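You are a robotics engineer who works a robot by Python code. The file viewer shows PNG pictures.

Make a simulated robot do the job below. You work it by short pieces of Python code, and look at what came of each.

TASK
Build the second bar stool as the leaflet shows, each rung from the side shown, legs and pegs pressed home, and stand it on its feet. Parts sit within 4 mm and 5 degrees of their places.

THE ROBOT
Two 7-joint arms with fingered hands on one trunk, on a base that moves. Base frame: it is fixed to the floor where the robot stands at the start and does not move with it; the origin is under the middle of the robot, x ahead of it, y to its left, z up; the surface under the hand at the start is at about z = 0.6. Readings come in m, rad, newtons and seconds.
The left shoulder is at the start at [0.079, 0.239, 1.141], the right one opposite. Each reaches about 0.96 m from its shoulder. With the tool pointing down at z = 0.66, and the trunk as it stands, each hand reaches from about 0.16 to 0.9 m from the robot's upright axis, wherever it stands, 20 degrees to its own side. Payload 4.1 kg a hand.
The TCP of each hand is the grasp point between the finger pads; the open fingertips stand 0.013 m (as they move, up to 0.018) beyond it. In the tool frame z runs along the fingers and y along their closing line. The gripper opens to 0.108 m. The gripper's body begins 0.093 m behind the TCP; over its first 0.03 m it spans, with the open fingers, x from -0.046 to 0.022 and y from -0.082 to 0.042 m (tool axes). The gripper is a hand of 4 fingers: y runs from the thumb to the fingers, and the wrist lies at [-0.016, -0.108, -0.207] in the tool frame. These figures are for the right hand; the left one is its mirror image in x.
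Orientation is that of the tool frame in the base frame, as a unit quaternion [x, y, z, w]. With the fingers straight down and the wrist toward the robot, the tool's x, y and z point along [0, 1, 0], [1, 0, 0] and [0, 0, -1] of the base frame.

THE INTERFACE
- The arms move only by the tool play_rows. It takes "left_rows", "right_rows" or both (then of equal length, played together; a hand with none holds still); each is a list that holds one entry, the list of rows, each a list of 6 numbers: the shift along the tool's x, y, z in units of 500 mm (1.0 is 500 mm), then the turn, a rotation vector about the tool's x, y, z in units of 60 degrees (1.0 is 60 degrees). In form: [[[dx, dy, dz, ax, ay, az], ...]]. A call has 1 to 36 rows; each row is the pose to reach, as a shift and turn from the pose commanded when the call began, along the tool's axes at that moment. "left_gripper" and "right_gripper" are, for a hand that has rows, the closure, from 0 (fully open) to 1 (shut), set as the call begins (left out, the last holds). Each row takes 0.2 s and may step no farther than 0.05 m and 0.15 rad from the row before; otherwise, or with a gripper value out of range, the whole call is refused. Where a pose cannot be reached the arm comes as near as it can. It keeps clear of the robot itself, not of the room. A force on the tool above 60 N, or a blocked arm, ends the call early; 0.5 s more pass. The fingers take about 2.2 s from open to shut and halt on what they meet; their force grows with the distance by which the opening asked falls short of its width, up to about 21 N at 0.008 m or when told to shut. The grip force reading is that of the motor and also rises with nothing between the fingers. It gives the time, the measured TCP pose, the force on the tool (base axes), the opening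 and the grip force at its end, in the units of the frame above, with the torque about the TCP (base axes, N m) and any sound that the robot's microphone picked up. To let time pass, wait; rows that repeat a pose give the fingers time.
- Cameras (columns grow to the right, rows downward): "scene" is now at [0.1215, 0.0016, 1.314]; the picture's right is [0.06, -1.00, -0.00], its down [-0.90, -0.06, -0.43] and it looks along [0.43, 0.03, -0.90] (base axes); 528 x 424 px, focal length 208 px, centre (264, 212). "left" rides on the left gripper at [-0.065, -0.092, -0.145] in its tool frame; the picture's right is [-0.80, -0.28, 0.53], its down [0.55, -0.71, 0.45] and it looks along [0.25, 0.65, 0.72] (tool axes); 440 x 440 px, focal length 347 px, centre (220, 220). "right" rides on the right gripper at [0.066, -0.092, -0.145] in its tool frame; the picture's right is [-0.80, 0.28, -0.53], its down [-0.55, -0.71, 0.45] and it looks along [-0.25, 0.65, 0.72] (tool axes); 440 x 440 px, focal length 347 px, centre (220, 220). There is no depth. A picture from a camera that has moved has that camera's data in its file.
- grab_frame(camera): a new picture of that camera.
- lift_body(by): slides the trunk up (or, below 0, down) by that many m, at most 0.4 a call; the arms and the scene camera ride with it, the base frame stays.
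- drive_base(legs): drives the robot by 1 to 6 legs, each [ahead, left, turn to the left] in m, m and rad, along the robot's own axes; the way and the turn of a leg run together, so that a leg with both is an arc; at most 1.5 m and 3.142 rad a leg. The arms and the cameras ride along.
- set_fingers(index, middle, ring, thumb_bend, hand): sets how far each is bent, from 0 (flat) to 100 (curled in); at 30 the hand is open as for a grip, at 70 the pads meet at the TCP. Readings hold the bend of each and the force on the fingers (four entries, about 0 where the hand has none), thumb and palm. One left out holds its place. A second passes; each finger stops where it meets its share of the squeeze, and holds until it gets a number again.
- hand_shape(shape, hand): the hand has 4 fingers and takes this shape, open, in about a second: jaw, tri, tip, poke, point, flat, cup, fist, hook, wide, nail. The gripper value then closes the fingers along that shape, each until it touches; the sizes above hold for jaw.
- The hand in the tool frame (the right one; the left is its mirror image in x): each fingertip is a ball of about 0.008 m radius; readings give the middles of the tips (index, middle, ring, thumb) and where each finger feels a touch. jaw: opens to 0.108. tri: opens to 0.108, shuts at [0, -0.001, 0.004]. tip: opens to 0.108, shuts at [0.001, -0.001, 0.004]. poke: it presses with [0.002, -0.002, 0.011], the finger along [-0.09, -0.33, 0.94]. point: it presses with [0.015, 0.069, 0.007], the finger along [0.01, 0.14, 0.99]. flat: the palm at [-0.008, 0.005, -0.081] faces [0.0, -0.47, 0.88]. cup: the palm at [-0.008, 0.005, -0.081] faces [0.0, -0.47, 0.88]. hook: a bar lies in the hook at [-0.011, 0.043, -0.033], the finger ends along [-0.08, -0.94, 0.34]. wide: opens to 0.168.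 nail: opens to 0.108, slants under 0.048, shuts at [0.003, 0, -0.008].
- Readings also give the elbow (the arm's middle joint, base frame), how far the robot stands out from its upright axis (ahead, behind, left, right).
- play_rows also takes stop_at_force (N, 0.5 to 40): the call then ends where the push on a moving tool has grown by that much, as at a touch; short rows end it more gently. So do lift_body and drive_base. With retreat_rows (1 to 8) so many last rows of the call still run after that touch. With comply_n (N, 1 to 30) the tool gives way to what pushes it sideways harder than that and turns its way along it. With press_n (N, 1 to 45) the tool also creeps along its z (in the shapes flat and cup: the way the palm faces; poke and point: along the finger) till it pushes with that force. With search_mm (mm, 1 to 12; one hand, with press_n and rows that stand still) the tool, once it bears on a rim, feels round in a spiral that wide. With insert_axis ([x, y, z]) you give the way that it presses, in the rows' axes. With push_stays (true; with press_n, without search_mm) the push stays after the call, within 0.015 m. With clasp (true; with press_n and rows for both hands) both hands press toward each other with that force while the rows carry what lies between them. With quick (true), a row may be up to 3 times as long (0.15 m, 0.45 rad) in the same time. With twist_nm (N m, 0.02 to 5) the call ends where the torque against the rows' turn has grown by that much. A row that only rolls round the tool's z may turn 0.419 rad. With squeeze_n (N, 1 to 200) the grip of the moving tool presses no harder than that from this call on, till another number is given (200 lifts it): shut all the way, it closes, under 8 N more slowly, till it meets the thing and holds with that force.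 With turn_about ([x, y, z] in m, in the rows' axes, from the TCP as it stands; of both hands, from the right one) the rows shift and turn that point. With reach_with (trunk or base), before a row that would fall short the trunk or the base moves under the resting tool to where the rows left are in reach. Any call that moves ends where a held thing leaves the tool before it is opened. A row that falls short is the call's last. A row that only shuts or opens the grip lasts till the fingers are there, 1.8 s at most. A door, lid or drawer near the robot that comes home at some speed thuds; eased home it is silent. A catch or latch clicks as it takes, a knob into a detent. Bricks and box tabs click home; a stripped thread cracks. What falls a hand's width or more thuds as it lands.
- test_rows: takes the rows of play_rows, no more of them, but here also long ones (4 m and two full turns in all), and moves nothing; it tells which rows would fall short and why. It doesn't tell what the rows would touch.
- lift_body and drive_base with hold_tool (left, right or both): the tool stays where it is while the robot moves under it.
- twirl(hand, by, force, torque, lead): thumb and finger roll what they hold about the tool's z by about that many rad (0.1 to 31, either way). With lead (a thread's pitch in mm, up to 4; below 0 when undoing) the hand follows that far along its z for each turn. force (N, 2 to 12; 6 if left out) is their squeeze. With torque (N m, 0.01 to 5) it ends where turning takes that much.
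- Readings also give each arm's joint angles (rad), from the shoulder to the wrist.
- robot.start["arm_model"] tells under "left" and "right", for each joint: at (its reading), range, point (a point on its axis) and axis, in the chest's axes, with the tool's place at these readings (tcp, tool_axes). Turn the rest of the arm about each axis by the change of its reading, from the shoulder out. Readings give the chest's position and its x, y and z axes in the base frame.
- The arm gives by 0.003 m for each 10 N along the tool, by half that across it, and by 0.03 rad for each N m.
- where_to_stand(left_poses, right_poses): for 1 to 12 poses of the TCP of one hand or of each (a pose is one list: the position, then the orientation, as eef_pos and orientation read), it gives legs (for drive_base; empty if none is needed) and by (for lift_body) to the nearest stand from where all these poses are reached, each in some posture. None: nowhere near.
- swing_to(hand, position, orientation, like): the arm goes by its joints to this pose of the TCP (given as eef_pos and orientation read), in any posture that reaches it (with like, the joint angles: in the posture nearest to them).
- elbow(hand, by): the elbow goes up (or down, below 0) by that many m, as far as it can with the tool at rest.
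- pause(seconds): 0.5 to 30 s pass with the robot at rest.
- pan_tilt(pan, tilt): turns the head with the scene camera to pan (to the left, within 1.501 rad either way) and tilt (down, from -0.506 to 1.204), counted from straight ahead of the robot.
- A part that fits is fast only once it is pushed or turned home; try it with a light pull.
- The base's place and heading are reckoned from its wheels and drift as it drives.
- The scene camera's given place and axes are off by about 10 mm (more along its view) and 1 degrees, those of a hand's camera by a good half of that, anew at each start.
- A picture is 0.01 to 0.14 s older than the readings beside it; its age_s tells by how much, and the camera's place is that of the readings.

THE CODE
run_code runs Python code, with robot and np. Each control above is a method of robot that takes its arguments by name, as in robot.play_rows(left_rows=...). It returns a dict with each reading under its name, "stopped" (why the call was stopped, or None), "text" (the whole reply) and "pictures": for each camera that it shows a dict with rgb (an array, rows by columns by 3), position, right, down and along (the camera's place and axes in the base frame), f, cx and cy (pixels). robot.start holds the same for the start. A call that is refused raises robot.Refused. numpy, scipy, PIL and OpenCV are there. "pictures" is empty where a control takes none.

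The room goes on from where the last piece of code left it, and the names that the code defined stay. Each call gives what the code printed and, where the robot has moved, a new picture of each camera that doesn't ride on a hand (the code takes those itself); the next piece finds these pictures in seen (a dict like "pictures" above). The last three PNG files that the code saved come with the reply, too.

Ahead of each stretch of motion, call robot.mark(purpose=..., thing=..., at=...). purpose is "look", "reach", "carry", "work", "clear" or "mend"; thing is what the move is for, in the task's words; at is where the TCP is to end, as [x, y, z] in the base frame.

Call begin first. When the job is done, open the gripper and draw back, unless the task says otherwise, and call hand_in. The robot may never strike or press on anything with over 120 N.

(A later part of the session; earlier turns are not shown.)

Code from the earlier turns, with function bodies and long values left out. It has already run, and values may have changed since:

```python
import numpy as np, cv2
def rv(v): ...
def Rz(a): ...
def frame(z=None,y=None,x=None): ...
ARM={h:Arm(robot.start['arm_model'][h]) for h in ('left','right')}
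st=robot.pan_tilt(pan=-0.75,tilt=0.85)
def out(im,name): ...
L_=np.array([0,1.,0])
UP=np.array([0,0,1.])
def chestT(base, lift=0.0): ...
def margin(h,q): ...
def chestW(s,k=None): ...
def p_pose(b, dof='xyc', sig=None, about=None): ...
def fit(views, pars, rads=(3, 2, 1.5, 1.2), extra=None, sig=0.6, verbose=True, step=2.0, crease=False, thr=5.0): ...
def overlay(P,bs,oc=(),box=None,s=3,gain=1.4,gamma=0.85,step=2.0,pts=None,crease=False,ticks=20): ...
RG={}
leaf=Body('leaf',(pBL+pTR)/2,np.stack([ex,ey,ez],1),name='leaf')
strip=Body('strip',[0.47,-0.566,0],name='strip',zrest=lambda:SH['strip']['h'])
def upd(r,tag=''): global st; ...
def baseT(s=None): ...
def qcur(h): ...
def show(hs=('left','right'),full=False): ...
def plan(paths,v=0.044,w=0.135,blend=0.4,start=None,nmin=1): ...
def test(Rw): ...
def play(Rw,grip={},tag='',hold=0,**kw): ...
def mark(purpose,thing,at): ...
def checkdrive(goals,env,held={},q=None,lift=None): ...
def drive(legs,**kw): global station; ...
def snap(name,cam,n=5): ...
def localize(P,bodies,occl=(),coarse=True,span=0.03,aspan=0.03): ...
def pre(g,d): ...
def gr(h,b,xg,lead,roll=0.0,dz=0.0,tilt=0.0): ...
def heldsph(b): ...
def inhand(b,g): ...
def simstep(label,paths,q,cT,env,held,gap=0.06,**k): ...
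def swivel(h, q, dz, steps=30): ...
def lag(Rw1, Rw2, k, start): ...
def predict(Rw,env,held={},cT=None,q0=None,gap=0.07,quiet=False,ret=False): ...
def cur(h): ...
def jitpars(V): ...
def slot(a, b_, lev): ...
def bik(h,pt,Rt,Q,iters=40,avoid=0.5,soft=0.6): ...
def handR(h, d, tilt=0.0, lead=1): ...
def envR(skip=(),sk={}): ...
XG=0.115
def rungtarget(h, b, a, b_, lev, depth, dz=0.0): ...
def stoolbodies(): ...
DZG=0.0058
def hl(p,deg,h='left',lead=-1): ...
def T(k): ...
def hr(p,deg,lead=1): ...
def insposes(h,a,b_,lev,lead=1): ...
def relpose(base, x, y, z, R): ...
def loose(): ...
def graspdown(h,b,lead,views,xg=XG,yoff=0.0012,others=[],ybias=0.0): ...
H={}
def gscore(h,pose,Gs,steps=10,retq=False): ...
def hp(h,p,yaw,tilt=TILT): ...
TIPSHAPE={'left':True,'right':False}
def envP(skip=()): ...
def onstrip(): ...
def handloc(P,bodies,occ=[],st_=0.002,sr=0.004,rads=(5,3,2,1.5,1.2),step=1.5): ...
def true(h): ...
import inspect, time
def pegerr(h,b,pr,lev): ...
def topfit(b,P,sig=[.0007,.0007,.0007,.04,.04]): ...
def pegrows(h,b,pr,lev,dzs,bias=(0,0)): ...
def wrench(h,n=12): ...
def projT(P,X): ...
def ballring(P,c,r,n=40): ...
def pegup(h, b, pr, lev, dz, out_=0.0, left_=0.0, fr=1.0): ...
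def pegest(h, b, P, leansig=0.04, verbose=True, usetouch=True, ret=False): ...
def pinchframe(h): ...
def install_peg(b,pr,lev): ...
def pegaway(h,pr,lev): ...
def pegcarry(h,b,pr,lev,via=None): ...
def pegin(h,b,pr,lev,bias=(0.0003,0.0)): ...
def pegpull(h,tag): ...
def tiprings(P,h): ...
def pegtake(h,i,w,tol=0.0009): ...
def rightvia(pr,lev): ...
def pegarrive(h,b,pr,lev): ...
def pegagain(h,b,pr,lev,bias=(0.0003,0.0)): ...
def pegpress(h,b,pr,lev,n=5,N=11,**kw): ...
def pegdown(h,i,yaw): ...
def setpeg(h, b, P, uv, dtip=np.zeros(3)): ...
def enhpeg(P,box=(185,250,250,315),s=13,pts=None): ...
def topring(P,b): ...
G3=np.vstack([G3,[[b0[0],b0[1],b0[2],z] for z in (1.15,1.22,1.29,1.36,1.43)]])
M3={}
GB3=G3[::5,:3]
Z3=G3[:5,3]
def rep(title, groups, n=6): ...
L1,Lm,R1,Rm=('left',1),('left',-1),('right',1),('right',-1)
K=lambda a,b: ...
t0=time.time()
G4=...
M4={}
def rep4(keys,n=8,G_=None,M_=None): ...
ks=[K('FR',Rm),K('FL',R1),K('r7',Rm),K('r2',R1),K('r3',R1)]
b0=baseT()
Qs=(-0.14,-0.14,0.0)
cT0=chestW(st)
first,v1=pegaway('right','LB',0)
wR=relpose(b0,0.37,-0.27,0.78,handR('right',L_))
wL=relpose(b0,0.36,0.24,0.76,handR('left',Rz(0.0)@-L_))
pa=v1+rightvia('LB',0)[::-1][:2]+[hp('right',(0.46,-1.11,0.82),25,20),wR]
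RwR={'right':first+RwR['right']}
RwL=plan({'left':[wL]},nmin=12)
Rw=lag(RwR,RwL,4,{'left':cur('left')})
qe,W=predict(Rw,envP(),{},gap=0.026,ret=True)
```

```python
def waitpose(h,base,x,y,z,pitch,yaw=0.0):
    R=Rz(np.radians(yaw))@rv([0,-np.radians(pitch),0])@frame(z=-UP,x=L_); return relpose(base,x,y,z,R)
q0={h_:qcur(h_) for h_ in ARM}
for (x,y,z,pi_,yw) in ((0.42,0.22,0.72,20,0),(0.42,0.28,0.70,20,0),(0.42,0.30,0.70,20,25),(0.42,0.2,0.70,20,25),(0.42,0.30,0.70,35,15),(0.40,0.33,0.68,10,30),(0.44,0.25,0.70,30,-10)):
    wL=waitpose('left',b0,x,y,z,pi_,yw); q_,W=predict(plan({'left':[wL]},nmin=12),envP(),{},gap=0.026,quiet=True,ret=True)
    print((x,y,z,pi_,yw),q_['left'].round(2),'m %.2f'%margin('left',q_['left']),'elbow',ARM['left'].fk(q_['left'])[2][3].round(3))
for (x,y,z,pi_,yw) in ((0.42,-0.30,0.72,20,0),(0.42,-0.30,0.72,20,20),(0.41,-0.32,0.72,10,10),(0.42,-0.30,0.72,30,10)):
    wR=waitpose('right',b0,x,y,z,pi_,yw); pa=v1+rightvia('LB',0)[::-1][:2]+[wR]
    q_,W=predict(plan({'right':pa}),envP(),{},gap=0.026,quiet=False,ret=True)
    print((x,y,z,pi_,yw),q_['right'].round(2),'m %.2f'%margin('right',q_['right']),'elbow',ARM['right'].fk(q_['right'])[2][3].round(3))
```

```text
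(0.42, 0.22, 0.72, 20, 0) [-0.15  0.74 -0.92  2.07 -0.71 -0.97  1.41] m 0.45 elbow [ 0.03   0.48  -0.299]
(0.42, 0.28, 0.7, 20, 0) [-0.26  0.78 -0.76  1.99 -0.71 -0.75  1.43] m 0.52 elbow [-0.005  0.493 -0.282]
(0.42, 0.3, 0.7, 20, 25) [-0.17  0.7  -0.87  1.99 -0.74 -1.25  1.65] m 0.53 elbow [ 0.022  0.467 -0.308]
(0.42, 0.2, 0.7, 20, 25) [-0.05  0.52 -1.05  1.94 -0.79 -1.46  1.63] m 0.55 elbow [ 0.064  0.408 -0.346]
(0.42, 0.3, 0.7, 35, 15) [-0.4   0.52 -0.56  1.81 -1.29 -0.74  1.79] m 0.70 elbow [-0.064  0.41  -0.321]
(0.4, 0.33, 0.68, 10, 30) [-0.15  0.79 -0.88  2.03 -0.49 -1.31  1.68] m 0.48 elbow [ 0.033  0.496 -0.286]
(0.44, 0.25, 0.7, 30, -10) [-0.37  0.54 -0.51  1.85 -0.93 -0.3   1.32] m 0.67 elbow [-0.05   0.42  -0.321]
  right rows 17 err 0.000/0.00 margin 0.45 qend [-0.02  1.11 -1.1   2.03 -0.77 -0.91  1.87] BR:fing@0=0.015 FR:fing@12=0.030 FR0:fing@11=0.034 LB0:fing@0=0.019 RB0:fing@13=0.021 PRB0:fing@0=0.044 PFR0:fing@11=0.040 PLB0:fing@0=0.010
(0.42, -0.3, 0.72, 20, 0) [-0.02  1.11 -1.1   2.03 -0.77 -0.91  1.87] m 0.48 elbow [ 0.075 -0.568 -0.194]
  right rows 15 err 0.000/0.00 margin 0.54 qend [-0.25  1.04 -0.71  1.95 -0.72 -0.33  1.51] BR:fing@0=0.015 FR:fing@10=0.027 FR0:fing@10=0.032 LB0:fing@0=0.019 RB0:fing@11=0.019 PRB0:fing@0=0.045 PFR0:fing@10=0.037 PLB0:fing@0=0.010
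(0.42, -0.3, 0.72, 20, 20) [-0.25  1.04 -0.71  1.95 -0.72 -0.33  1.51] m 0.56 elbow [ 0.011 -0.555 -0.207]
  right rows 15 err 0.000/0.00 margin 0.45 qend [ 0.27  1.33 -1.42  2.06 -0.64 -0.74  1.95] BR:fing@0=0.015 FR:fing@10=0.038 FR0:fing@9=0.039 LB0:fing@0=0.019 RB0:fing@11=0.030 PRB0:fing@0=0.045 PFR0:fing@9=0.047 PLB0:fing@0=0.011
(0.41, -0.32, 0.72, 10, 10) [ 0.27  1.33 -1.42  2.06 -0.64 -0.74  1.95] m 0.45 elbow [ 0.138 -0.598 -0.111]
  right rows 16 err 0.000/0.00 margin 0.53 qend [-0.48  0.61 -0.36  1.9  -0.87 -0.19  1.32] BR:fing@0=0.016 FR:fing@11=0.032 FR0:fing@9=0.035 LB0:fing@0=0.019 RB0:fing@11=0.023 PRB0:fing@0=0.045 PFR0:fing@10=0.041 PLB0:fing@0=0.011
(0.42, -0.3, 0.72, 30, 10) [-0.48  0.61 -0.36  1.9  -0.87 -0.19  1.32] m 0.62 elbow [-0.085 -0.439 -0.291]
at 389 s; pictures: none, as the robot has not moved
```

```python
wL=waitpose('left',b0,0.42,0.29,0.70,35,15); wR=waitpose('right',b0,0.41,-0.33,0.72,12,10)
pa=v1+rightvia('LB',0)[::-1][:2]+[hp('right',(0.50,-1.125,0.80),25,20),wR]
RwR=plan({'right':pa},start={'right':first[-1]}); RwR={'right':first+RwR['right']}
RwL=plan({'left':[wL]},nmin=12); Rw0=lag(RwR,RwL,4,{'left':cur('left')})
q,W=predict(Rw0,envP(),{},gap=0.026,ret=True); test(Rw0)
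sv=dict(TIPSHAPE); TIPSHAPE['left']=TIPSHAPE['right']=False
legs_=checkdrive([(-0.14,-0.72,0.03),Qs],envP(),{},q); print(legs_)
cTQ=chestT(Qs,cT0[0][2]-1.1388)
def simrung(h,lead,rn,pr,q,cT,viaA,viaB,skip=()):
    b=RG[rn]; g=gr(h,b,XG,lead,dz=DZG); E=envR((rn,)+tuple(skip)); ps=insposes(h,pr[0],pr[1],1,lead); hh={h:heldsph(inhand(b,g))}
    q=simstep(rn+' reach',{h:viaA+[pre(g,0.05),g]},q,cT,E,{},gap=0.03)
    q=simstep('carry',{h:[pre(g,0.06)]+viaB+[ps[0]]},q,cT,E,hh,gap=0.02)
    q=simstep('insert',{h:ps[1:]},q,cT,E,{},gap=0.04,blend=0.05); return q
q1=simrung('right',1,'r2','FL',q,cTQ,[],[hr((0.33,-0.52,0.80),80),hr((0.24,-0.78,0.92),60),hr((0.25,-0.98,0.965),47)])
q2=simrung('right',-1,'r7','FR',q1,cTQ,[hr((0.30,-0.90,1.0),60),hr((0.30,-0.55,0.90),110),hr((0.40,-0.2,0.76),165)],[hl((0.36,-0.3,0.85),-20,'right',-1),hl((0.27,-0.62,0.99),-40,'right',-1)],('r2',))
g=gr('right',RG['r3'],XG,1,dz=DZG); q3=simstep('r3',{'right':[hl((0.30,-0.72,1.02),-48,'right',-1),hr((0.36,-0.5,0.85),105),pre(g,0.05),g]},q2,cTQ,envR(('r2','r3','r7')),{},gap=0.036)
TIPSHAPE.update(sv)
```

```text
right rows 18 err 0.000/0.00 margin 0.47 qend [ 0.02  1.28 -1.12  2.04 -0.64 -0.65  1.82] BR:fing@0=0.002 FR:fing@9=0.057 FR0:fing@9=0.050 LB0:fing@0=0.010 RB0:fing@0=0.047 PRB0:fing@0=0.028 PFR0:fing@9=0.049 PLB0:fing@0=0.005
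  left rows 18 err 0.000/0.00 margin 0.20 qend [-0.39  0.52 -0.6   1.81 -1.28 -0.78  1.78] r3:fing@15=0.059
  test: every row is in reach
legs [[-0.165, 0.066, -0.046], [0.009, 0.58, -0.03]] left/lwall:elb@1.0=0.081 left/r2:fing@0.0=0.078 left/r3:fing@0.0=0.047 left/r4:fing@0.2=0.036 left/r7:fing@0.6=0.088 left/strip:fing@0.0=0.087 left/p0:fing@0.1=0.096 left/p1:fing@0.0=0.087 right/seat:fing@0.0=0.094 right/FL:fing@0.4=0.048 right/FR:fing@0.0=0.042 right/FR0:fing@0.4=0.063 right/FL0:fing@0.3=0.048 right/RB0:fing@0.0=0.034 right/PFR0:fing@0.0=0.085 right/p0:fing@0.8=0.074 right/p1:fing@0.9=0.078 base/tleg:@0.0=0.024 base/edge:@0.0=0.051
[[-0.1648831395577192, 0.06628076868782631, -0.04563352481961366], [0.0087, 0.5799564993474859, -0.03]]
r2 reach
  right rows 8 err 0.000/0.00 margin 0.49 qend [ 0.56  0.79 -1.35  1.47  0.07 -0.73  1.51] r3:fing@7=0.002 r4:fing@3=0.057
carry
  right rows 21 err 0.000/0.00 margin 0.00 qend [-1.15  2.26 -0.17  1.31  0.96  0.18  1.82] FL:held@20=0.006 pegs:held@0=0.025 r3:fing@0=0.010
insert
  right rows 14 err 0.000/0.00 margin 0.00 qend [-1.04  2.12  0.05  1.54  1.35  0.17  1.5 ] FL:fing@13=0.009
r7 reach
  right rows 27 err 0.000/0.00 margin 0.17 qend [ 1.08  0.22 -1.68  1.04  1.87 -0.46 -0.86] FL:fing@0=0.015
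carry
  right rows 22 err 0.000/0.00 margin 0.13 qend [ 1.71  1.97 -2.04  1.69  2.47 -0.92 -1.21] FL:held@21=0.006
insert
  right rows 13 err 0.000/0.00 margin 0.17 qend [ 1.75  1.95 -2.16  1.58  2.5  -0.6  -1.57] FL:fing@12=0.011
r3
  right rows 19 err 0.000/0.00 margin 0.28 qend [ 0.78  0.76 -1.76  1.6  -0.02 -0.88  1.93] FL:fing@0=0.025 r4:fing@18=0.036
at 389 s; pictures: scene
```

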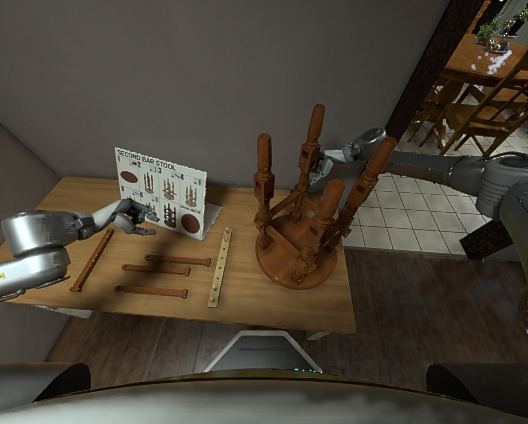

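```python
Gq=np.array([[Qs[0],Qs[1],Qs[2],cT0[0][2]]]); print(ARM['right'].lim.T)
def family(h,pose,cT,seeds=None,n=40,seed=0):
    r=np.random.default_rng(seed); lim=ARM[h].lim; S=r.uniform(lim[:,0],lim[:,1],(n,7)); S[:,3]=np.abs(S[:,3])*0.5+0.8
    Q,err,m,P=bik(h,np.tile(cT[1].T@(pose[0]-cT[0]),(n,1)),np.tile(cT[1].T@pose[1],(n,1,1)),S,iters=80,avoid=0.1)
    k=np.where((err<0.002)&(m>0.2))[0]; k=k[np.argsort(-m[k])]; outl=[]
    for i in k:
        if all(np.abs(Q[i]-Q[j]).max()>0.35 for j in outl): outl.append(i)
    for i in outl[:8]: print('   m %.2f'%m[i],Q[i].round(2),'elbow',P[i,3].round(2))
    return Q[outl]
for pr,ld in (('FL',1),('FR',-1)):
    ps=insposes('right',pr[0],pr[1],1,ld)
    for k in (0,1,4):
        S,QB=gscore('right',ps[k],Gq,steps=5,retq=True); print(pr,k,S.round(2),QB.round(2))
    family('right',ps[1],cTQ,n=200)
print('r2'); family('right',gr('right',RG['r2'],XG,1,dz=DZG),cTQ,n=200); print('r7'); family('right',gr('right',RG['r7'],XG,-1,dz=DZG),cTQ,n=200);
```

```text
[[-1.1519 -0.4014 -2.5656  0.0349 -2.8623 -2.0071 -3.002 ]
 [ 2.9671  2.5656  2.5656  2.5133  2.8623  2.0071  3.002 ]]
FL 0 [0.92] [[-0.2   1.48  0.11  1.37  1.14 -0.92  0.62]]
FL 1 [0.85] [[ 0.07  1.33  0.01  1.51  0.89 -1.15  0.78]]
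FL 4 [0.95] [[-0.16  1.21  0.36  1.57  1.16 -0.99  0.73]]
   m 0.97 [ 0.05  1.54 -0.23  1.54  1.02 -0.95  0.96] elbow [ 0.1  -0.62 -0.02]
   m 0.82 [ 0.42  1.75 -0.88  1.57  1.13 -0.7   1.13] elbow [ 0.12 -0.61  0.06]
   m 0.78 [ 0.88  1.79 -1.44  1.59  1.13 -0.6   1.2 ] elbow [ 0.13 -0.61  0.09]
   m 0.70 [ 1.19  0.51  1.6   1.24 -0.75 -1.31 -0.72] elbow [ 0.43 -0.38 -0.08]
   m 0.64 [ 0.15  1.09  0.25  1.5   0.68 -1.37  0.58] elbow [ 0.14 -0.58 -0.16]
   m 0.61 [ 1.45  0.6   1.96  1.2  -1.08 -1.06 -0.92] elbow [ 0.44 -0.38  0.01]
   m 0.52 [ 1.4   1.78 -2.04  1.58  1.12 -0.52  1.26] elbow [ 0.15 -0.6   0.11]
   m 0.52 [1.32 0.51 2.   1.55 2.34 1.22 1.92] elbow [ 0.44 -0.37 -0.05]
FR 0 [0.76] [[-0.32  1.49  0.41  1.69  2.01 -1.25 -0.87]]
FR 1 [0.71] [[ 0.3   1.58 -0.26  1.28  2.15 -1.29 -1.1 ]]
FR 4 [0.89] [[-0.23  1.38  0.41  1.62  1.72 -1.07 -1.12]]
   m 0.72 [ 0.26  1.58 -0.22  1.3   2.15 -1.28 -1.09] elbow [ 0.13 -0.62  0.01]
   m 0.63 [ 1.13  1.73 -1.8   1.08 -0.24  1.12  1.39] elbow [ 0.16 -0.6   0.08]
   m 0.60 [ 0.81  1.71 -1.38  1.05 -0.37  1.16  1.47] elbow [ 0.15 -0.61  0.06]
   m 0.55 [ 0.54  1.67 -0.97  1.   -0.53  1.21  1.55] elbow [ 0.15 -0.61  0.04]
   m 0.50 [ 0.33  1.56 -0.52  0.95 -0.8   1.32  1.65] elbow [ 0.14 -0.61 -0.  ]
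   m 0.50 [ 0.2   1.36  0.16  1.33  1.83 -1.51 -0.98] elbow [ 0.14 -0.61 -0.06]
   m 0.46 [ 0.27  1.41 -0.12  0.91 -1.13  1.47  1.74] elbow [ 0.15 -0.61 -0.05]
   m 0.32 [ 1.06  1.74 -1.35  1.26  2.54 -1.11 -1.32] elbow [ 0.16 -0.6   0.09]
r2
   m 1.02 [ 0.51  0.76 -1.25  1.47  0.08 -0.75  1.41] elbow [ 0.26 -0.47 -0.24]
   m 1.02 [ 0.32  0.62 -0.89  1.47  0.1  -0.82  1.04] elbow [ 0.21 -0.43 -0.3 ]
   m 0.82 [ 0.21  0.42 -0.56  1.45  0.07 -0.88  0.69] elbow [ 0.18 -0.37 -0.34]
   m 0.76 [ 0.84  0.83 -1.81  1.46 -0.   -0.66  1.97] elbow [ 0.34 -0.47 -0.17]
   m 0.57 [ 0.15  0.17 -0.24  1.44  0.01 -0.92  0.32] elbow [ 0.16 -0.29 -0.37]
   m 0.41 [ 1.05  0.79 -2.16  1.43 -0.09 -0.62  2.34] elbow [ 0.38 -0.44 -0.12]
   m 0.30 [ 0.19 -0.1   0.12  1.42 -0.08 -0.95 -0.06] elbow [ 0.17 -0.2  -0.37]
r7
   m 0.60 [ 0.95  0.22 -1.45  1.05  1.59 -0.6  -0.81] elbow [ 0.4  -0.24 -0.21]
   m 0.58 [ 1.11  0.21 -1.74  1.03  1.97 -0.43 -0.9 ] elbow [ 0.42 -0.22 -0.17]
   m 0.53 [ 0.74  0.12 -0.99  1.03  1.2  -0.89 -0.89] elbow [ 0.35 -0.23 -0.27]
   m 0.52 [ 1.21  0.16 -1.91  0.97  2.35 -0.37 -1.11] elbow [ 0.43 -0.2  -0.15]
   m 0.35 [ 0.61 -0.05 -0.58  0.97  0.87 -1.11 -1.06] elbow [ 0.31 -0.18 -0.3 ]
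   m 0.35 [ 1.15  0.17 -2.21  0.8   0.08  0.42  1.24] elbow [ 0.42 -0.21 -0.17]
   m 0.27 [ 1.08  0.18 -2.02  0.72 -0.28  0.49  1.43] elbow [ 0.41 -0.22 -0.19]
at 389 s; pictures: none, as the robot has not moved
```

```python
TIPSHAPE['left']=TIPSHAPE['right']=False
def trycarry(h,lead,rn,pr,qr,cT,via,ql=None,tag=''):
    b=RG[rn]; g=gr(h,b,XG,lead,dz=DZG); E=envR((rn,)); ps=insposes(h,pr[0],pr[1],1,lead); hh={h:heldsph(inhand(b,g))}; o='left' if h=='right' else 'right'
    qq={h:np.array(qr,float),o:q[o] if ql is None else ql}
    qq[h]=ARM[h].ik(cT[1].T@(g[0]-cT[0]),cT[1].T@g[1],qq[h])[0]
    qq,W=predict(plan({h:[pre(g,0.06)]+via+[ps[0]]},start={h:g}),E,hh,cT,qq,0.02,True,True); w1=W[h]
    qq,W=predict(plan({h:ps[1:]},start={h:ps[0]},blend=0.05),E,{},cT,qq,0.04,True,True); w2=W[h]
    print(tag,'carry m %.2f'%w1['margin'],w1['Q'][-1].round(2),'ins m %.2f'%w2['margin'],w2['Q'][-1].round(2),' '.join('%s:%s=%.3f'%(k,v[1],v[0]) for w in (w1,w2) for k,v in w['worst'].items() if v[0]<0.04 and v[1] not in('fing','palm','held')))
    return w1['Q'],w2['Q']
vA=[hr((0.33,-0.52,0.80),80),hr((0.24,-0.78,0.92),60),hr((0.25,-0.98,0.965),47)]
vB=[hr((0.33,-0.50,0.72),80),hr((0.22,-0.74,0.76),60),hr((0.22,-0.95,0.88),47)]
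vC=[hr((0.36,-0.50,0.86),80),hr((0.27,-0.72,0.97),60),hr((0.25,-0.95,0.97),47)]
for qr in ([0.56,0.79,-1.35,1.47,0.07,-0.73,1.51],[0.32,0.62,-0.89,1.47,0.1,-0.82,1.04],[0.21,0.42,-0.56,1.45,0.07,-0.88,0.69],[0.84,0.83,-1.81,1.46,0,-0.66,1.97]):
    for n,v in (('A',vA),('B',vB),('C',vC)): Q1,Q2=trycarry('right',1,'r2','FL',qr,cTQ,v,tag=str(qr[:3])+n)
Q1,Q2=trycarry('right',1,'r2','FL',[0.56,0.79,-1.35,1.47,0.07,-0.73,1.51],cTQ,vA); print(Q1.round(2))
TIPSHAPE.update(sv)
```

```text
[0.56, 0.79, -1.35]A carry m 0.00 [-1.15  2.26 -0.17  1.31  0.96  0.18  1.82] ins m 0.00 [-1.04  2.12  0.05  1.54  1.35  0.17  1.5 ] 
[0.56, 0.79, -1.35]B carry m 0.00 [ 1.21  1.83 -2.08  1.08 -0.69  0.39  2.99] ins m 0.00 [ 1.23  1.87 -2.12  1.49  0.33  0.16  2.27] 
[0.56, 0.79, -1.35]C carry m 0.13 [-0.15  1.78 -0.38  1.41  1.4  -0.56  0.79] ins m 0.41 [-0.1   1.86 -0.52  1.61  1.64 -0.22  0.96] 
[0.32, 0.62, -0.89]A carry m 0.23 [-0.27  1.62 -0.04  1.4   1.26 -0.75  0.72] ins m 0.54 [-0.39  1.61  0.05  1.59  1.43 -0.51  0.93] 
[0.32, 0.62, -0.89]B carry m 0.00 [-1.15  2.26 -0.17  1.31  0.98  0.18  1.8 ] ins m 0.00 [-1.04  2.12  0.05  1.54  1.35  0.17  1.5 ] 
[0.32, 0.62, -0.89]C carry m 0.13 [-0.26  1.56  0.04  1.39  1.21 -0.83  0.68] ins m 0.62 [-0.34  1.49  0.15  1.59  1.35 -0.65  0.89] 
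[0.21, 0.42, -0.56]A carry m 0.22 [-0.1   1.28  0.31  1.38  0.96 -1.13  0.49] ins m 0.79 [-0.12  1.13  0.43  1.58  1.1  -1.09  0.69] 
[0.21, 0.42, -0.56]B carry m 0.41 [-0.18  1.4   0.2   1.39  1.07 -1.    0.58] ins m 0.77 [-0.22  1.28  0.31  1.59  1.21 -0.91  0.78] 
[0.21, 0.42, -0.56]C carry m 0.13 [-0.01  1.17  0.42  1.37  0.84 -1.25  0.38] ins m 0.67 [-0.01  0.99  0.53  1.58  0.98 -1.25  0.59] 
[0.84, 0.83, -1.81]A carry m 0.26 [ 0.53  1.86 -1.21  1.45  1.46 -0.44  0.83] ins m 0.24 [ 0.6   1.89 -1.27  1.63  1.67 -0.17  0.95] 
[0.84, 0.83, -1.81]B carry m 0.00 [ 1.21  1.83 -2.07  1.08 -0.69  0.39  2.99] ins m 0.00 [ 1.23  1.87 -2.12  1.49  0.33  0.16  2.27] 
[0.84, 0.83, -1.81]C carry m 0.14 [ 0.99  1.87 -1.7   1.45  1.46 -0.4   0.84] ins m 0.21 [ 1.09  1.89 -1.77  1.63  1.68 -0.15  0.93] 
 carry m 0.00 [-1.15  2.26 -0.17  1.31  0.96  0.18  1.82] ins m 0.00 [-1.04  2.12  0.05  1.54  1.35  0.17  1.5 ] 
[[ 0.58  0.82 -1.35  1.53  0.1  -0.77  1.5 ]
 [ 0.6   0.88 -1.35  1.65  0.14 -0.83  1.49]
 [ 0.58  0.98 -1.33  1.79  0.15 -0.89  1.52]
 [ 0.54  1.08 -1.31  1.92  0.14 -0.94  1.56]
 [ 0.5   1.19 -1.29  2.04  0.13 -0.97  1.6 ]
 [ 0.46  1.29 -1.26  2.14  0.12 -0.98  1.64]
 [ 0.41  1.41 -1.23  2.21  0.11 -0.96  1.69]
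 [ 0.36  1.53 -1.21  2.26  0.11 -0.91  1.75]
 [ 0.31  1.64 -1.18  2.27  0.1  -0.83  1.81]
 [ 0.26  1.76 -1.16  2.26  0.09 -0.74  1.9 ]
 [ 0.21  1.87 -1.15  2.23  0.06 -0.63  1.99]
 [ 0.17  1.97 -1.16  2.18  0.   -0.52  2.12]
 [ 0.17  2.04 -1.2   2.12 -0.07 -0.41  2.25]
 [ 0.2   2.09 -1.25  2.03 -0.12 -0.3   2.35]
 [ 0.22  2.11 -1.29  1.93 -0.12 -0.21  2.39]
 [ 0.21  2.1  -1.28  1.81 -0.08 -0.12  2.39]
 [ 0.11  2.09 -1.19  1.69  0.   -0.04  2.36]
 [-0.1   2.07 -1.01  1.55  0.08  0.05  2.36]
 [-0.67  2.06 -0.46  1.33  0.05  0.17  2.47]
 [-1.11  2.11 -0.07  1.21  0.15  0.21  2.45]
 [-1.15  2.26 -0.17  1.31  0.96  0.18  1.82]]
at 389 s; pictures: none, as the robot has not moved
```

```python
mark('clear','peg',wR[0]); play(Rw0,grip={'right':0.76},tag='hands back'); show()
for h_ in ARM: print(h_,'elbow in chest',ARM[h_].fk(qcur(h_))[2][3].round(3))
PS=snap('lowpegs','scene')
legs_=checkdrive([(-0.14,-0.72,0.03),Qs],envP(),{},{h_:qcur(h_) for h_ in ARM})
out(overlay(PS,stoolbodies()+[strip]+onstrip(),box=(200,90,410,310),s=4.5,step=3),'a.png')
```

```text
t=394.8 stopped=None base [ 0.028 -0.777  0.076] chest z 1.218 | left joints allow a turn about the tool's z of: [2.618, -1.396] | right joints allow a turn about the tool's z of: [2.269, -5.236]
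  left p [ 0.4248 -0.4556  0.7015] F [ 0.1 -0.2  0.5] M [-0.02 -0.   -0.02] gap 0.0293 grip 0.0 ff [0.0, 0.0, 0.0, 0.1, 0.1, 0.1] q [-0.39  0.53 -0.6   1.82 -1.28 -0.78  1.8 ]
  right p [ 0.4593 -1.0764  0.7202] F [-0.2  0.4 -0.5] M [-0.02  0.01  0.  ] gap 0.0267 grip 0.0 ff [0.0, 0.0, 0.1, 0.1, 0.0, 0.1] q [ 0.04  1.29 -1.15  2.05 -0.64 -0.66  1.83]
left elbow in chest [-0.058  0.415 -0.321]
right elbow in chest [ 0.091 -0.597 -0.132]
legs [[-0.165, 0.066, -0.046], [0.009, 0.58, -0.03]] left/lwall:elb@1.0=0.077 left/r2:fing@0.0=0.078 left/r3:fing@0.0=0.047 left/r4:fing@0.2=0.038 left/r7:fing@0.6=0.088 left/strip:fing@0.0=0.087 left/p0:fing@0.1=0.090 left/p1:fing@0.0=0.083 right/seat:fing@0.0=0.098 right/FL:fing@0.3=0.047 right/FR:fing@0.0=0.040 right/FR0:fing@0.3=0.065 right/FL0:fing@0.2=0.050 right/RB0:fing@0.0=0.034 right/PFR0:fing@0.0=0.083 right/p0:fing@0.8=0.077 right/p1:fing@0.8=0.084 base/tleg:@0.0=0.024 base/edge:@0.0=0.051
at 395 s; pictures: scene, a.png
```

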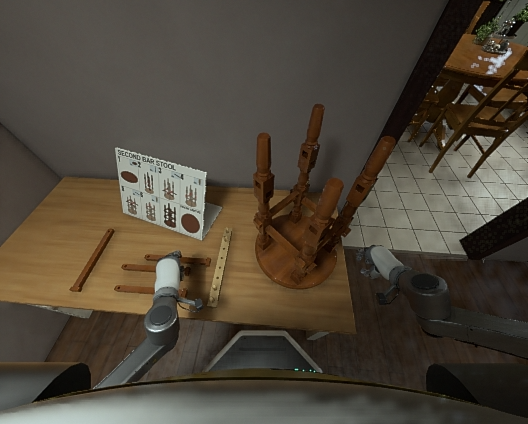

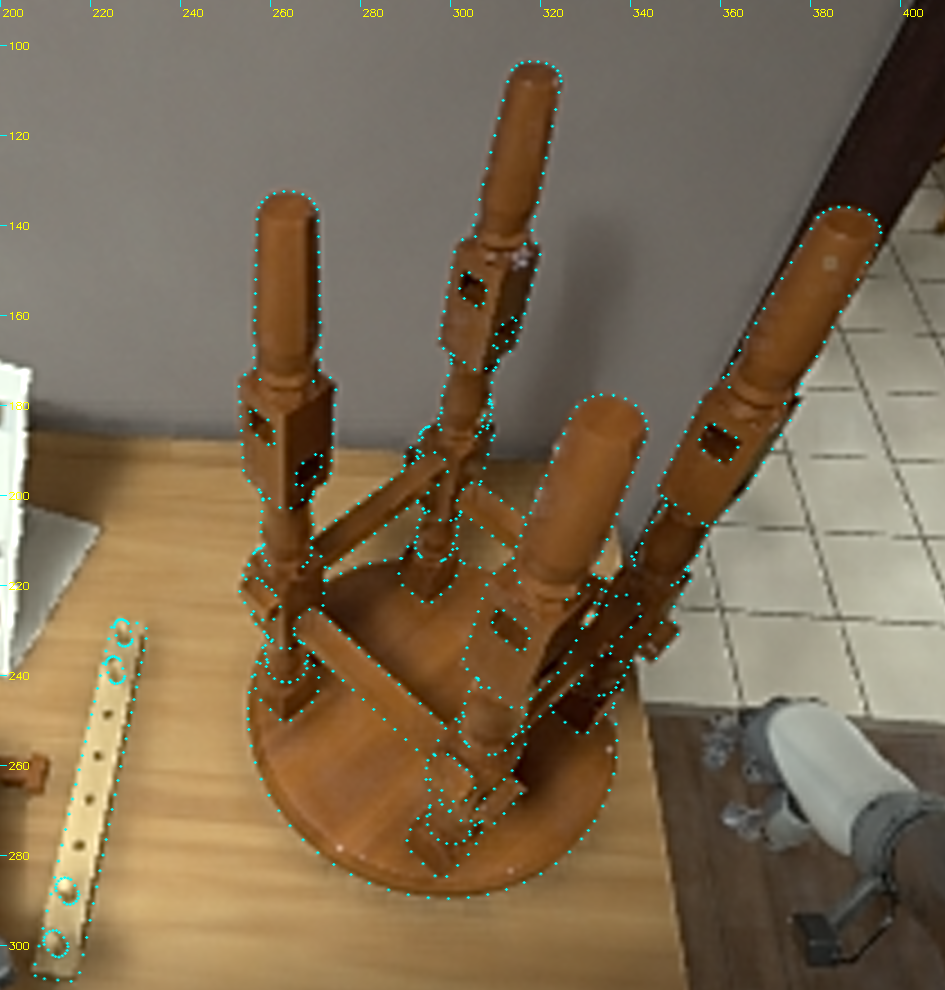

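```python
legs_=checkdrive([(-0.14,-0.745,0.03),Qs],envP(),{},{h_:qcur(h_) for h_ in ARM})
g2=gr('right',RG['r2'],XG,1,dz=DZG); mark('reach','rung',pre(g2,0.06)[0])
drive(legs_); show()
upd(robot.pan_tilt(pan=-0.55,tilt=0.75),'pan')
PS=snap('Q0','scene'); localize(PS,loose()+stoolbodies()+[strip]+onstrip(),[leaf]); print(baseT())
out(overlay(PS,loose()+stoolbodies()+[strip]+onstrip(),box=(100,80,430,340),s=4.5,step=3),'a.png')
```

```text
legs [[-0.166, 0.041, -0.046], [0.009, 0.605, -0.03]] left/lwall:elb@1.0=0.077 left/r2:fing@0.0=0.078 left/r3:fing@0.0=0.047 left/r4:fing@0.4=0.038 left/r7:fing@0.6=0.088 left/strip:fing@0.0=0.087 left/p0:fing@0.2=0.086 left/p1:fing@0.0=0.083 right/seat:fing@0.0=0.098 right/FL:fing@0.3=0.047 right/FR:fing@0.0=0.040 right/FR0:fing@0.0=0.067 right/FL0:fing@0.3=0.048 right/RB0:fing@0.0=0.034 right/PFR0:fing@0.0=0.083 right/p0:fing@0.8=0.078 right/p1:fing@0.8=0.085 base/tleg:@0.0=0.024 base/edge:@0.0=0.051
t=399.4 stopped=None base [-0.146 -0.161  0.006] chest z 1.218
  left p [0.2771 0.1296 0.7007] F [ 0.   0.1 -0.2] M [0.03 0.01 0.02] gap 0.0293 grip 0.0 ff [0.0, 0.1, 0.0, 0.0, 0.0, 0.0] q [-0.39  0.53 -0.6   1.81 -1.28 -0.78  1.8 ]
  right p [ 0.2657 -0.4916  0.7209] F [-0.4  0.2 -0.8] M [ 0.02 -0.01  0.02] gap 0.0267 grip 0.0 ff [0.0, 0.0, 0.1, 0.0, 0.1, 0.1] q [ 0.04  1.29 -1.15  2.05 -0.64 -0.67  1.82]
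coarse [16.2816 -0.      0.006   0.    ]
Q0 n=1032 med=0.19
   base [ 1.1  2.9 -2.4] +- [0.2 0.4 0.5]
base now [-0.1446 -0.1521  0.0032]
[-0.1446 -0.1521  0.0032]
at 401 s; pictures: scene, a.png
```

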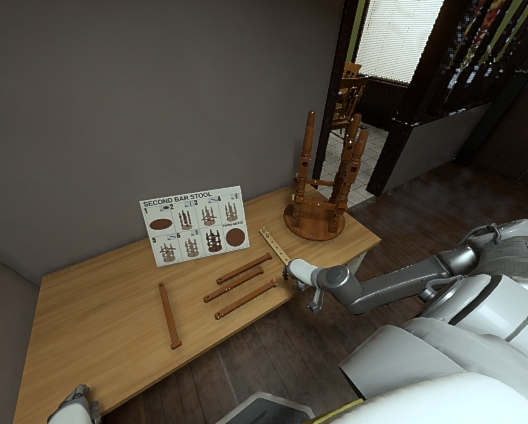

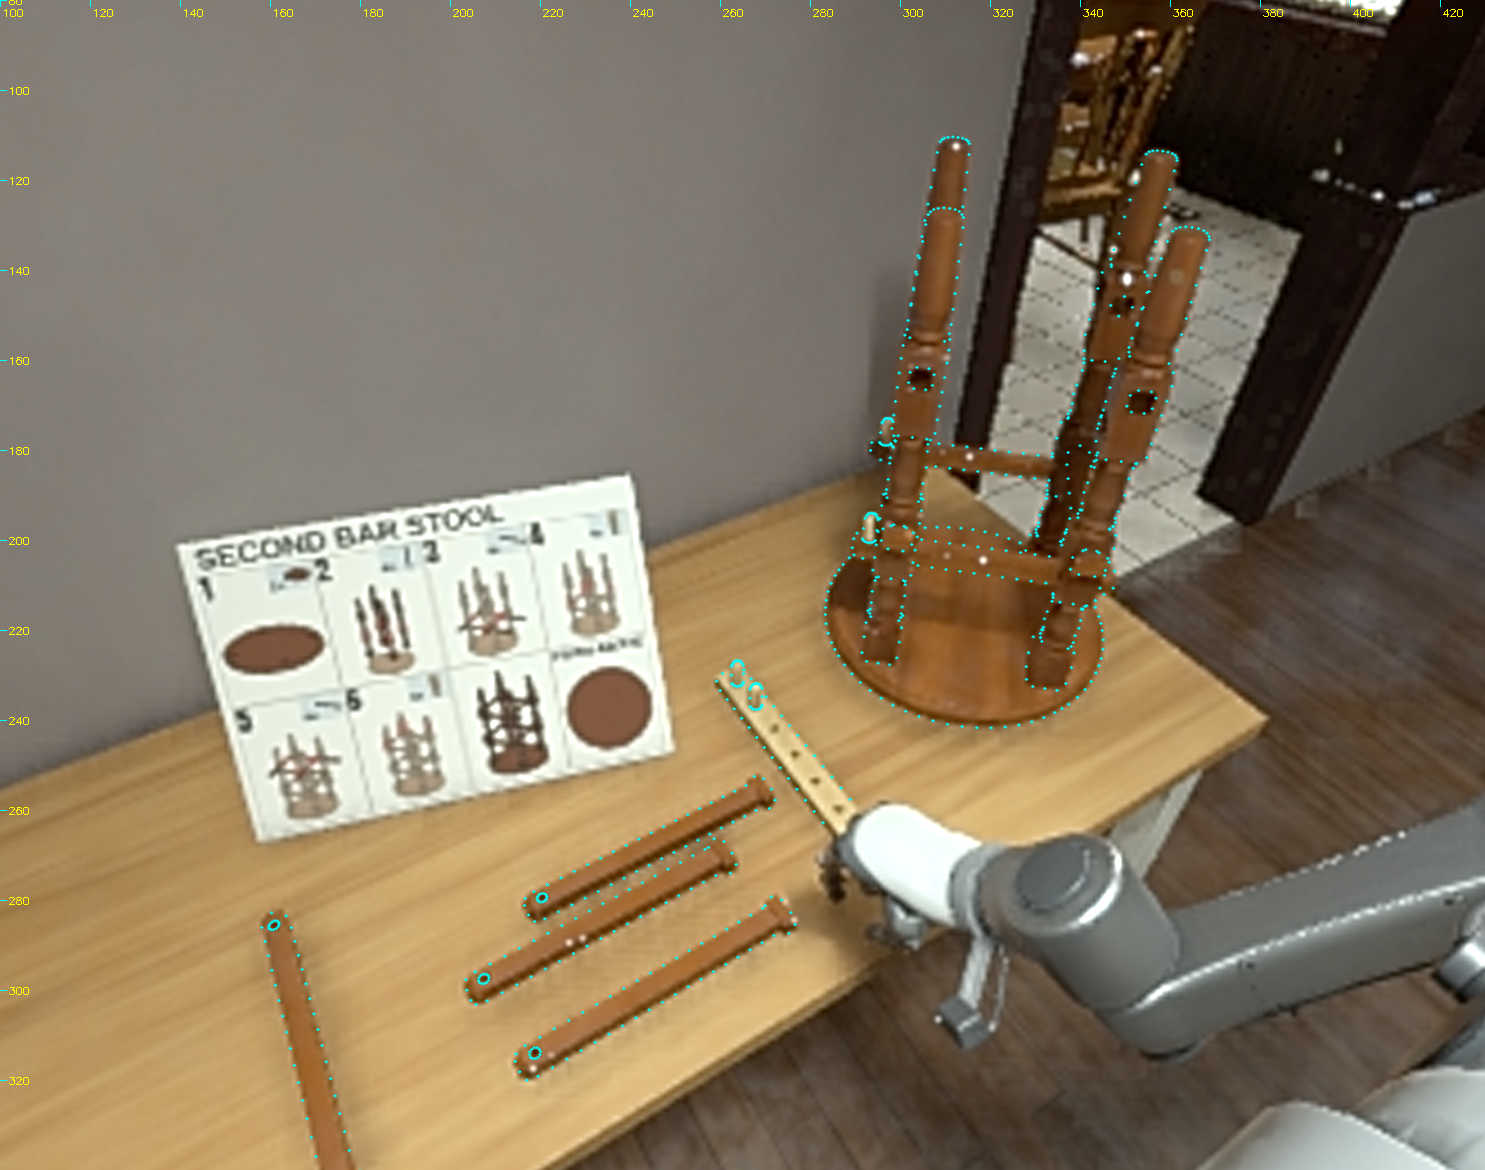

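```python
TIPSHAPE['right']=False; cT=chestW(st); q={h_:qcur(h_) for h_ in ARM}
g2=gr('right',RG['r2'],XG,1,dz=DZG)
for dz in (0,-0.1,-0.15,-0.19,-0.22):
    q_=dict(q); q_['right']=swivel('right',q['right'],dz)
    qq,W=predict(plan({'right':[pre(g2,0.06),g2]}),envR(('r2',)),{},cT,q_,0.03,True,True)
    print(dz,q_['right'].round(2),'->',qq['right'].round(2),'m %.2f'%W['right']['margin'])
    trycarry('right',1,'r2','FL',qq['right'],cT,vB,tag='   B'); trycarry('right',1,'r2','FL',qq['right'],cT,vA,tag='   A')
```

```text
0 [ 0.04  1.29 -1.15  2.05 -0.64 -0.67  1.82] -> [ 0.58  0.78 -1.36  1.46  0.08 -0.74  1.52] m 0.48
   B carry m 0.00 [ 1.41  1.83 -2.3   1.1  -0.68  0.36  3.  ] ins m 0.00 [ 1.24  1.88 -2.13  1.5   0.33  0.14  2.28] 
   A carry m 0.00 [-1.15  2.19 -0.1   1.25  0.53  0.18  2.18] ins m 0.02 [-1.07  2.06  0.15  1.55  1.27  0.1   1.52] 
-0.1 [-0.35  0.93 -0.56  2.12 -0.2  -0.62  0.99] -> [ 0.3   0.56 -0.81  1.45  0.09 -0.84  0.96] m 0.42
   B carry m 0.36 [-0.26  1.73 -0.2   1.42  1.33 -0.63  0.8 ] ins m 0.33 [-0.35  1.79 -0.2   1.61  1.51 -0.29  1.04] 
   A carry m 0.22 [-0.28  1.58  0.02  1.42  1.21 -0.8   0.72] ins m 0.58 [-0.36  1.53  0.12  1.6   1.35 -0.6   0.94] 
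-0.15 [-0.42  0.68 -0.35  2.17  0.06 -0.7   0.52] -> [ 0.2   0.36 -0.5   1.43  0.05 -0.89  0.62] m 0.38
   B carry m 0.41 [-0.13  1.31  0.28  1.4   0.98 -1.1   0.54] ins m 0.81 [-0.15  1.16  0.39  1.6   1.11 -1.05  0.74] 
   A carry m 0.22 [-0.04  1.19  0.39  1.39  0.86 -1.23  0.44] ins m 0.70 [-0.04  1.03  0.5   1.59  1.   -1.21  0.64] 
-0.19 [-0.44  0.45 -0.18  2.2   0.24 -0.81  0.15] -> [ 0.17  0.17 -0.26  1.42  0.   -0.92  0.35] m 0.35
   B carry m 0.40 [ 0.06  1.08  0.49  1.37  0.73 -1.33  0.32] ins m 0.59 [ 0.08  0.9   0.61  1.58  0.88 -1.36  0.53] 
   A carry m 0.22 [ 0.12  1.02  0.56  1.36  0.65 -1.39  0.25] ins m 0.54 [ 0.16  0.83  0.68  1.58  0.8  -1.45  0.45] 
-0.22 [-0.43  0.23 -0.02  2.22  0.35 -0.95 -0.15] -> [ 0.17  0.03 -0.07  1.41 -0.04 -0.93  0.14] m 0.33
   B carry m 0.41 [ 0.18  0.97  0.62  1.35  0.57 -1.44  0.18] ins m 0.49 [ 0.23  0.77  0.75  1.57  0.72 -1.52  0.38] 
   A carry m 0.23 [ 0.18  0.97  0.62  1.35  0.57 -1.44  0.18] ins m 0.49 [ 0.23  0.77  0.75  1.57  0.72 -1.52  0.38]
at 401 s; pictures: none, as the robot has not moved
```

```python
h='right'; b=RG['r2']; gp=(g2[0]+UP*0.05+g2[1][:,1]*0.003,g2[1])
mark('reach','rung',gp[0])
upd(robot.elbow(hand='right',by=-0.15),'elbow'); upd(robot.hand_shape(shape='jaw',hand='right'),'jaw')
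Rw=plan({h:[pre(gp,0.02),gp]},nmin=8); predict(Rw,envR(('r2',)),{},gap=0.06); test(Rw)
play(Rw,grip={h:0.71},tag='over r2',squeeze_n=200); show((h,),full=True)
PR=snap('Rr2','right'); PS=snap('Sr2','scene')
out(overlay(PR,loose()+[strip]+onstrip(),s=2.4),'a.png')
```

```text
right rows 8 err 0.000/0.00 margin 0.38 qend [ 0.21  0.4  -0.5   1.58  0.1  -1.02  0.62] r3:fing@7=0.035
  test: every row is in reach
t=405.5 stopped=None base [-0.145 -0.152  0.003] chest z 1.218 | right joints allow a turn about the tool's z of: [2.793, -3.665]
  right p [ 0.4707 -0.4036  0.6659] F [-0.5 -0.5  0.5] M [-0.01 -0.02  0.  ] gap 0.0318 grip 0.0 ff [0.0, 0.1, 0.0, 0.1, 0.0, 0.0] q [ 0.21  0.4  -0.48  1.6   0.1  -1.04  0.61]
     tips [[0.008, 0.0233, 0.0039], [-0.0095, 0.0227, 0.0033], [-0.0267, 0.0241, -0.0004], [-0.0018, -0.0232, 0.0027]] bend [59.0, 59.0, 58.0, 58.0]
at 405 s; pictures: scene, a.png
```

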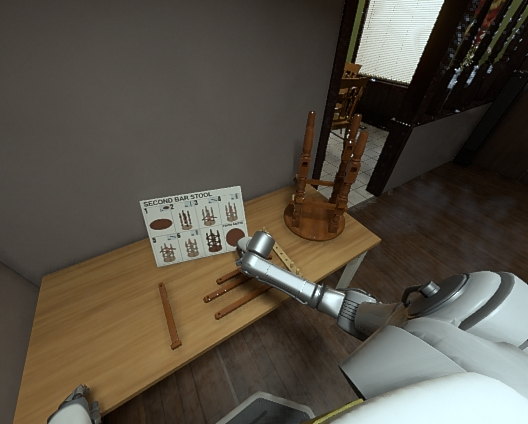

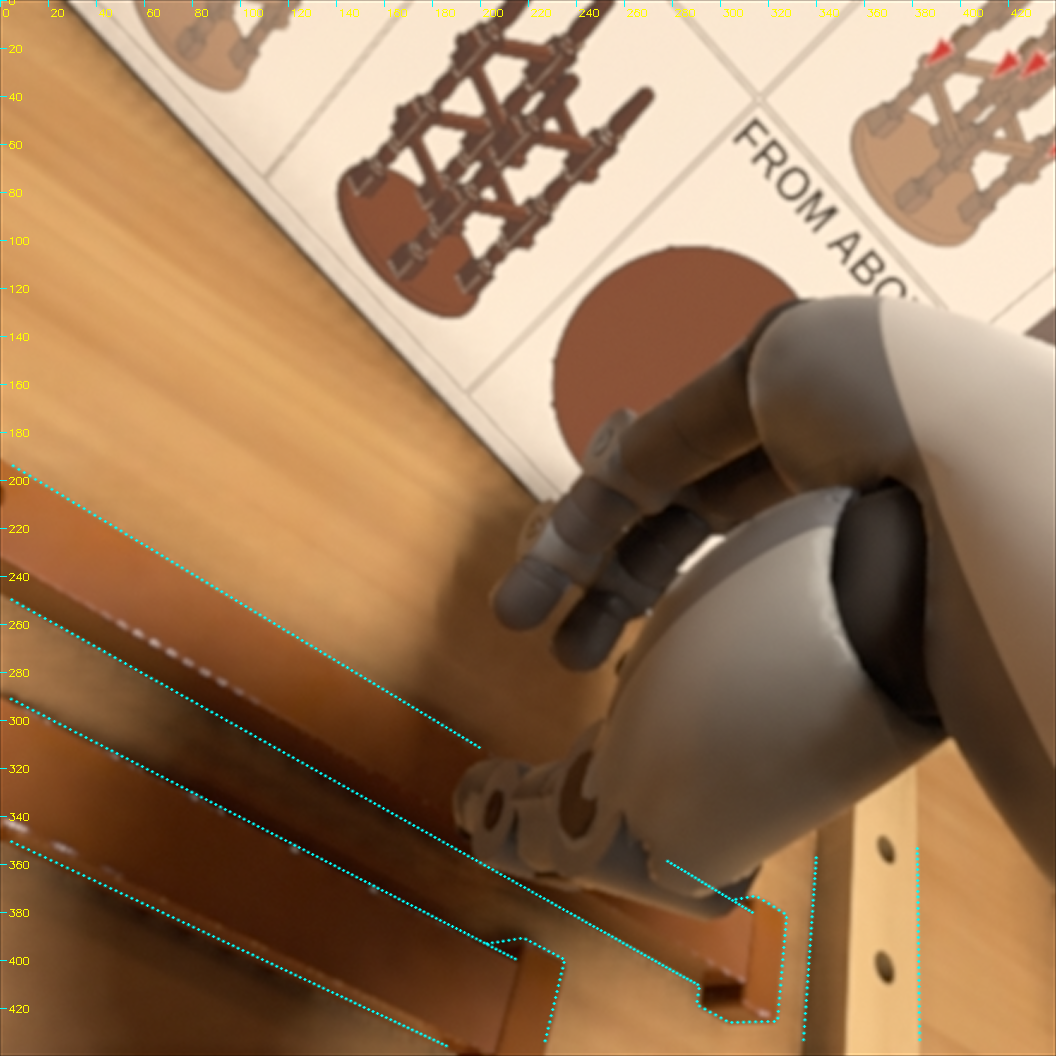

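```python
g=graspdown(h,b,1,[PR,PS],yoff=0.0026,others=[RG['r3']])
PR=snap('Rr2b','right'); handloc(PR,[RG['r2'],RG['r3'],strip],[],st_=0.001)
tp,tR=true(h); p,R=b.pose(); print('rung centre in tool',(tR.T@(p+R[:,0]*XG-tp)*1000).round(1),'axis',(tR.T@R[:,0]).round(3))
out(overlay(PR,loose()+[strip],box=(60,160,380,440),s=3.4,gain=1.8),'a.png')
```

```text
Rr2 n=431 med=0.16 | Sr2 n=81 med=0.11
   r2:xyc [ 0.1  0.3 -0.5] +- [0.6 0.7 3.4]
   r3:xyc [-0.3 -0.6 -0.2] +- [0.6 0.6 3.4]
  right rows 5 err 0.000/0.00 margin 0.76 qend [ 0.21  0.36 -0.5   1.42  0.06 -0.89  0.62] r3:fing@3=0.002
t=406.9 stopped=None base [-0.145 -0.152  0.003] chest z 1.218 | right joints allow a turn about the tool's z of: [2.269, -2.094]
  right p [ 0.4719 -0.402   0.6135] F [-0.6  0.1  0.7] M [ 0.01 -0.04  0.02] gap 0.0322 grip 0.1 ff [0.0, 0.0, 0.0, 0.0, 0.0, 0.1] q [ 0.2   0.35 -0.49  1.43  0.05 -0.89  0.62]
  TCP over table 0.0140 miss [ 0.002  -0.0003 -0.0015]
Rr2b n=1228 med=0.23
  tool correction [ 0.4 -0.1 -0.7  8.4 -7.4  6.2]
rung centre in tool [-0.2 -4.4  5.1] axis [ 1.    -0.008 -0.003]
at 407 s; pictures: scene, a.png
```

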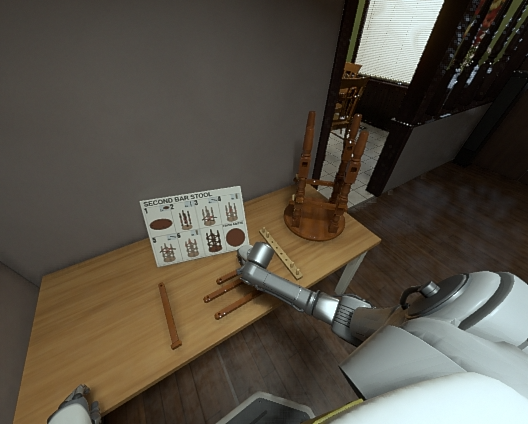

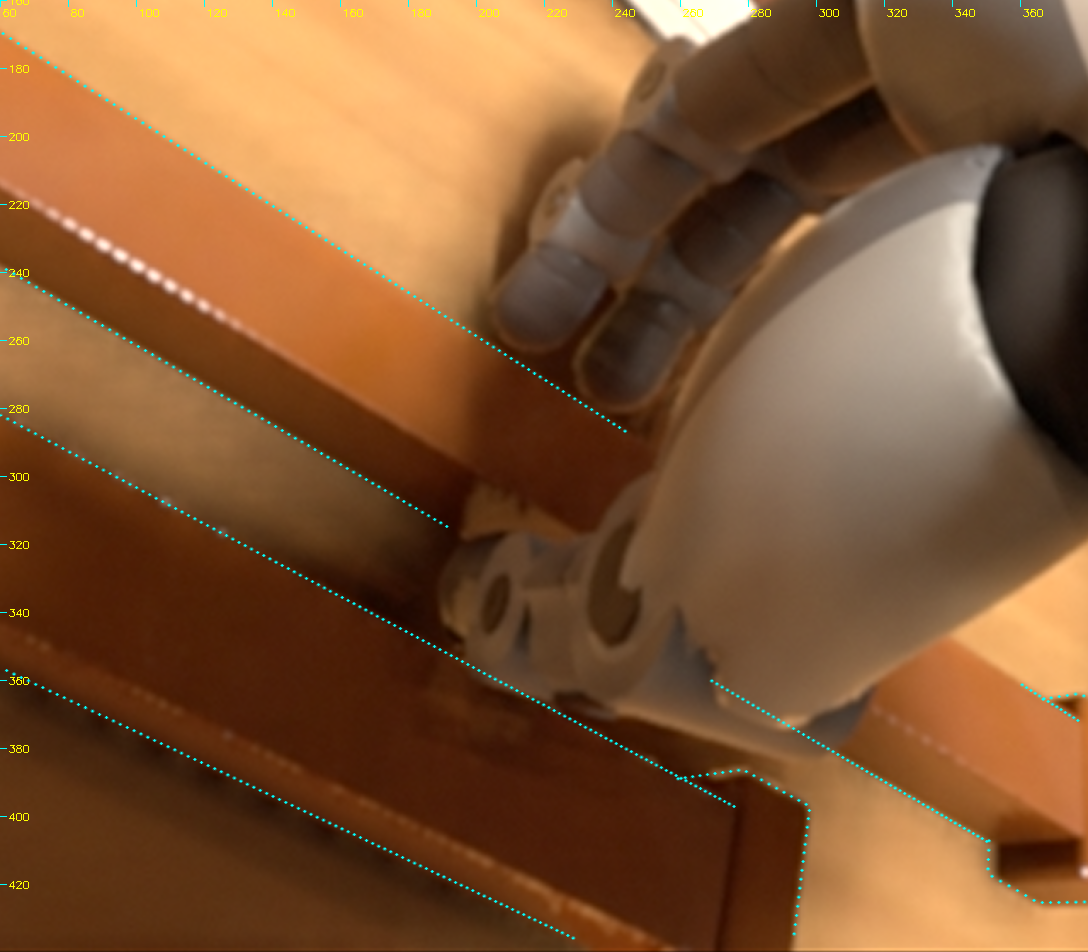

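```python
c=cur(h); g_=(c[0]-c[1][:,1]*0.0036+UP*0.0005,c[1])
play({h:[(c[0]*0.5+g_[0]*0.5,c[1])]+[g_]*4},grip={h:1.0},tag='grip r2'); show((h,),full=True)
PR=snap('Rr2c','right'); 
V=[(PR,[RG['r2'],RG['r3'],strip],[])]; fit(V,[p_pose(b,'xyc',sig=[.001,.002,.03],about=[0.115,0,0])]+jitpars(V),rads=(5,3,1.5,1.2),crease=True)
p,R=b.pose(); tp,tR=true(h); b.t=tR.T@(p-tp); b.R=tR.T@R; b.parent=h; b.zrest=None; H[h]=heldsph(b)
print('in hand',b.t+b.R[:,0]*0.115,'axis',b.R[:,0])
out(overlay(PR,loose()+[strip,b],box=(0,120,440,440),s=2.6,gain=1.8),'a.png')
def rungcarry(h,b,pr,via,lev=1):
    c=cur(h); tg=rungtarget(h,b,pr[0],pr[1],lev,-0.012); d=slot(pr[0],pr[1],lev)[1]
    first=[pre(c,0.008),pre(c,0.025)]; Rw=plan({h:[pre(c,0.06)]+via+[(tg[0]-d*0.035,tg[1]),tg]},start={h:first[-1]}); return {h:first+Rw[h]}
vB2=[hr((0.33,-0.50,0.73),80),hr((0.22,-0.74,0.78),60),hr((0.225,-0.95,0.90),47)]
Rw=rungcarry(h,b,'FL',vB2); qe,W=predict(Rw,envR(),H,gap=0.02,ret=True); test(Rw); print(W[h]['Q'][::2].round(2))
```

```text
t=408.4 stopped=None base [-0.145 -0.152  0.003] chest z 1.218 | left_mean force: [-0.05, 0.01, 0.18] | right_mean force: [0.16, 0.42, 0.64] | right_touch: [[0.0086, 0.0085, 0.0041], [-0.0104, 0.009, 0.0037], [-0.0269, 0.0077, -0.0003], [0.0004, -0.0105, 0.0023]] | right joints allow a turn about the tool's z of: [2.269, -2.094]
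  right p [ 0.4654 -0.401   0.6149] F [-0.4 -0.2  1. ] M [-0.07  0.01 -0.01] gap 0.0183 grip 21.0 ff [7.1, 3.5, 2.5, 0.1, 13.0, 0.0] q [ 0.19  0.35 -0.49  1.45  0.04 -0.9   0.62]
     tips [[0.0084, 0.0148, 0.0044], [-0.0101, 0.0156, 0.0037], [-0.0281, 0.0137, 0.0011], [0.0005, -0.0172, 0.0031]] bend [65.0, 65.0, 66.0, 63.0]
Rr2c n=878 med=0.14
   r2:xyc [ -1.6  -0.8 -39.8] +- [0.1 0.1 0.7]
in hand [-0.0006 -0.0011  0.0053] axis [ 0.9995  0.0321 -0.0037]
  right rows 24 err 0.000/0.00 margin 0.37 qend [-0.11  1.29  0.29  1.39  0.98 -1.11  0.49] FL:held@23=0.003 pegs:held@0=0.025 r3:fing@0=0.006
  test: every row is in reach
[[ 0.2   0.36 -0.49  1.46  0.05 -0.91  0.62]
 [ 0.2   0.39 -0.48  1.57  0.08 -1.01  0.61]
 [ 0.08  0.46 -0.43  1.81  0.08 -1.13  0.64]
 [-0.09  0.53 -0.34  2.01  0.08 -1.19  0.68]
 [-0.23  0.61 -0.21  2.12  0.13 -1.2   0.71]
 [-0.35  0.68 -0.06  2.14  0.22 -1.16  0.73]
 [-0.44  0.75  0.11  2.12  0.34 -1.11  0.73]
 [-0.49  0.84  0.26  2.05  0.49 -1.09  0.72]
 [-0.49  0.95  0.38  1.93  0.64 -1.09  0.69]
 [-0.46  1.06  0.47  1.77  0.78 -1.1   0.63]
 [-0.32  1.21  0.44  1.53  0.93 -1.09  0.52]
 [-0.13  1.3   0.31  1.37  1.   -1.1   0.45]]
at 408 s; pictures: scene, a.png
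```

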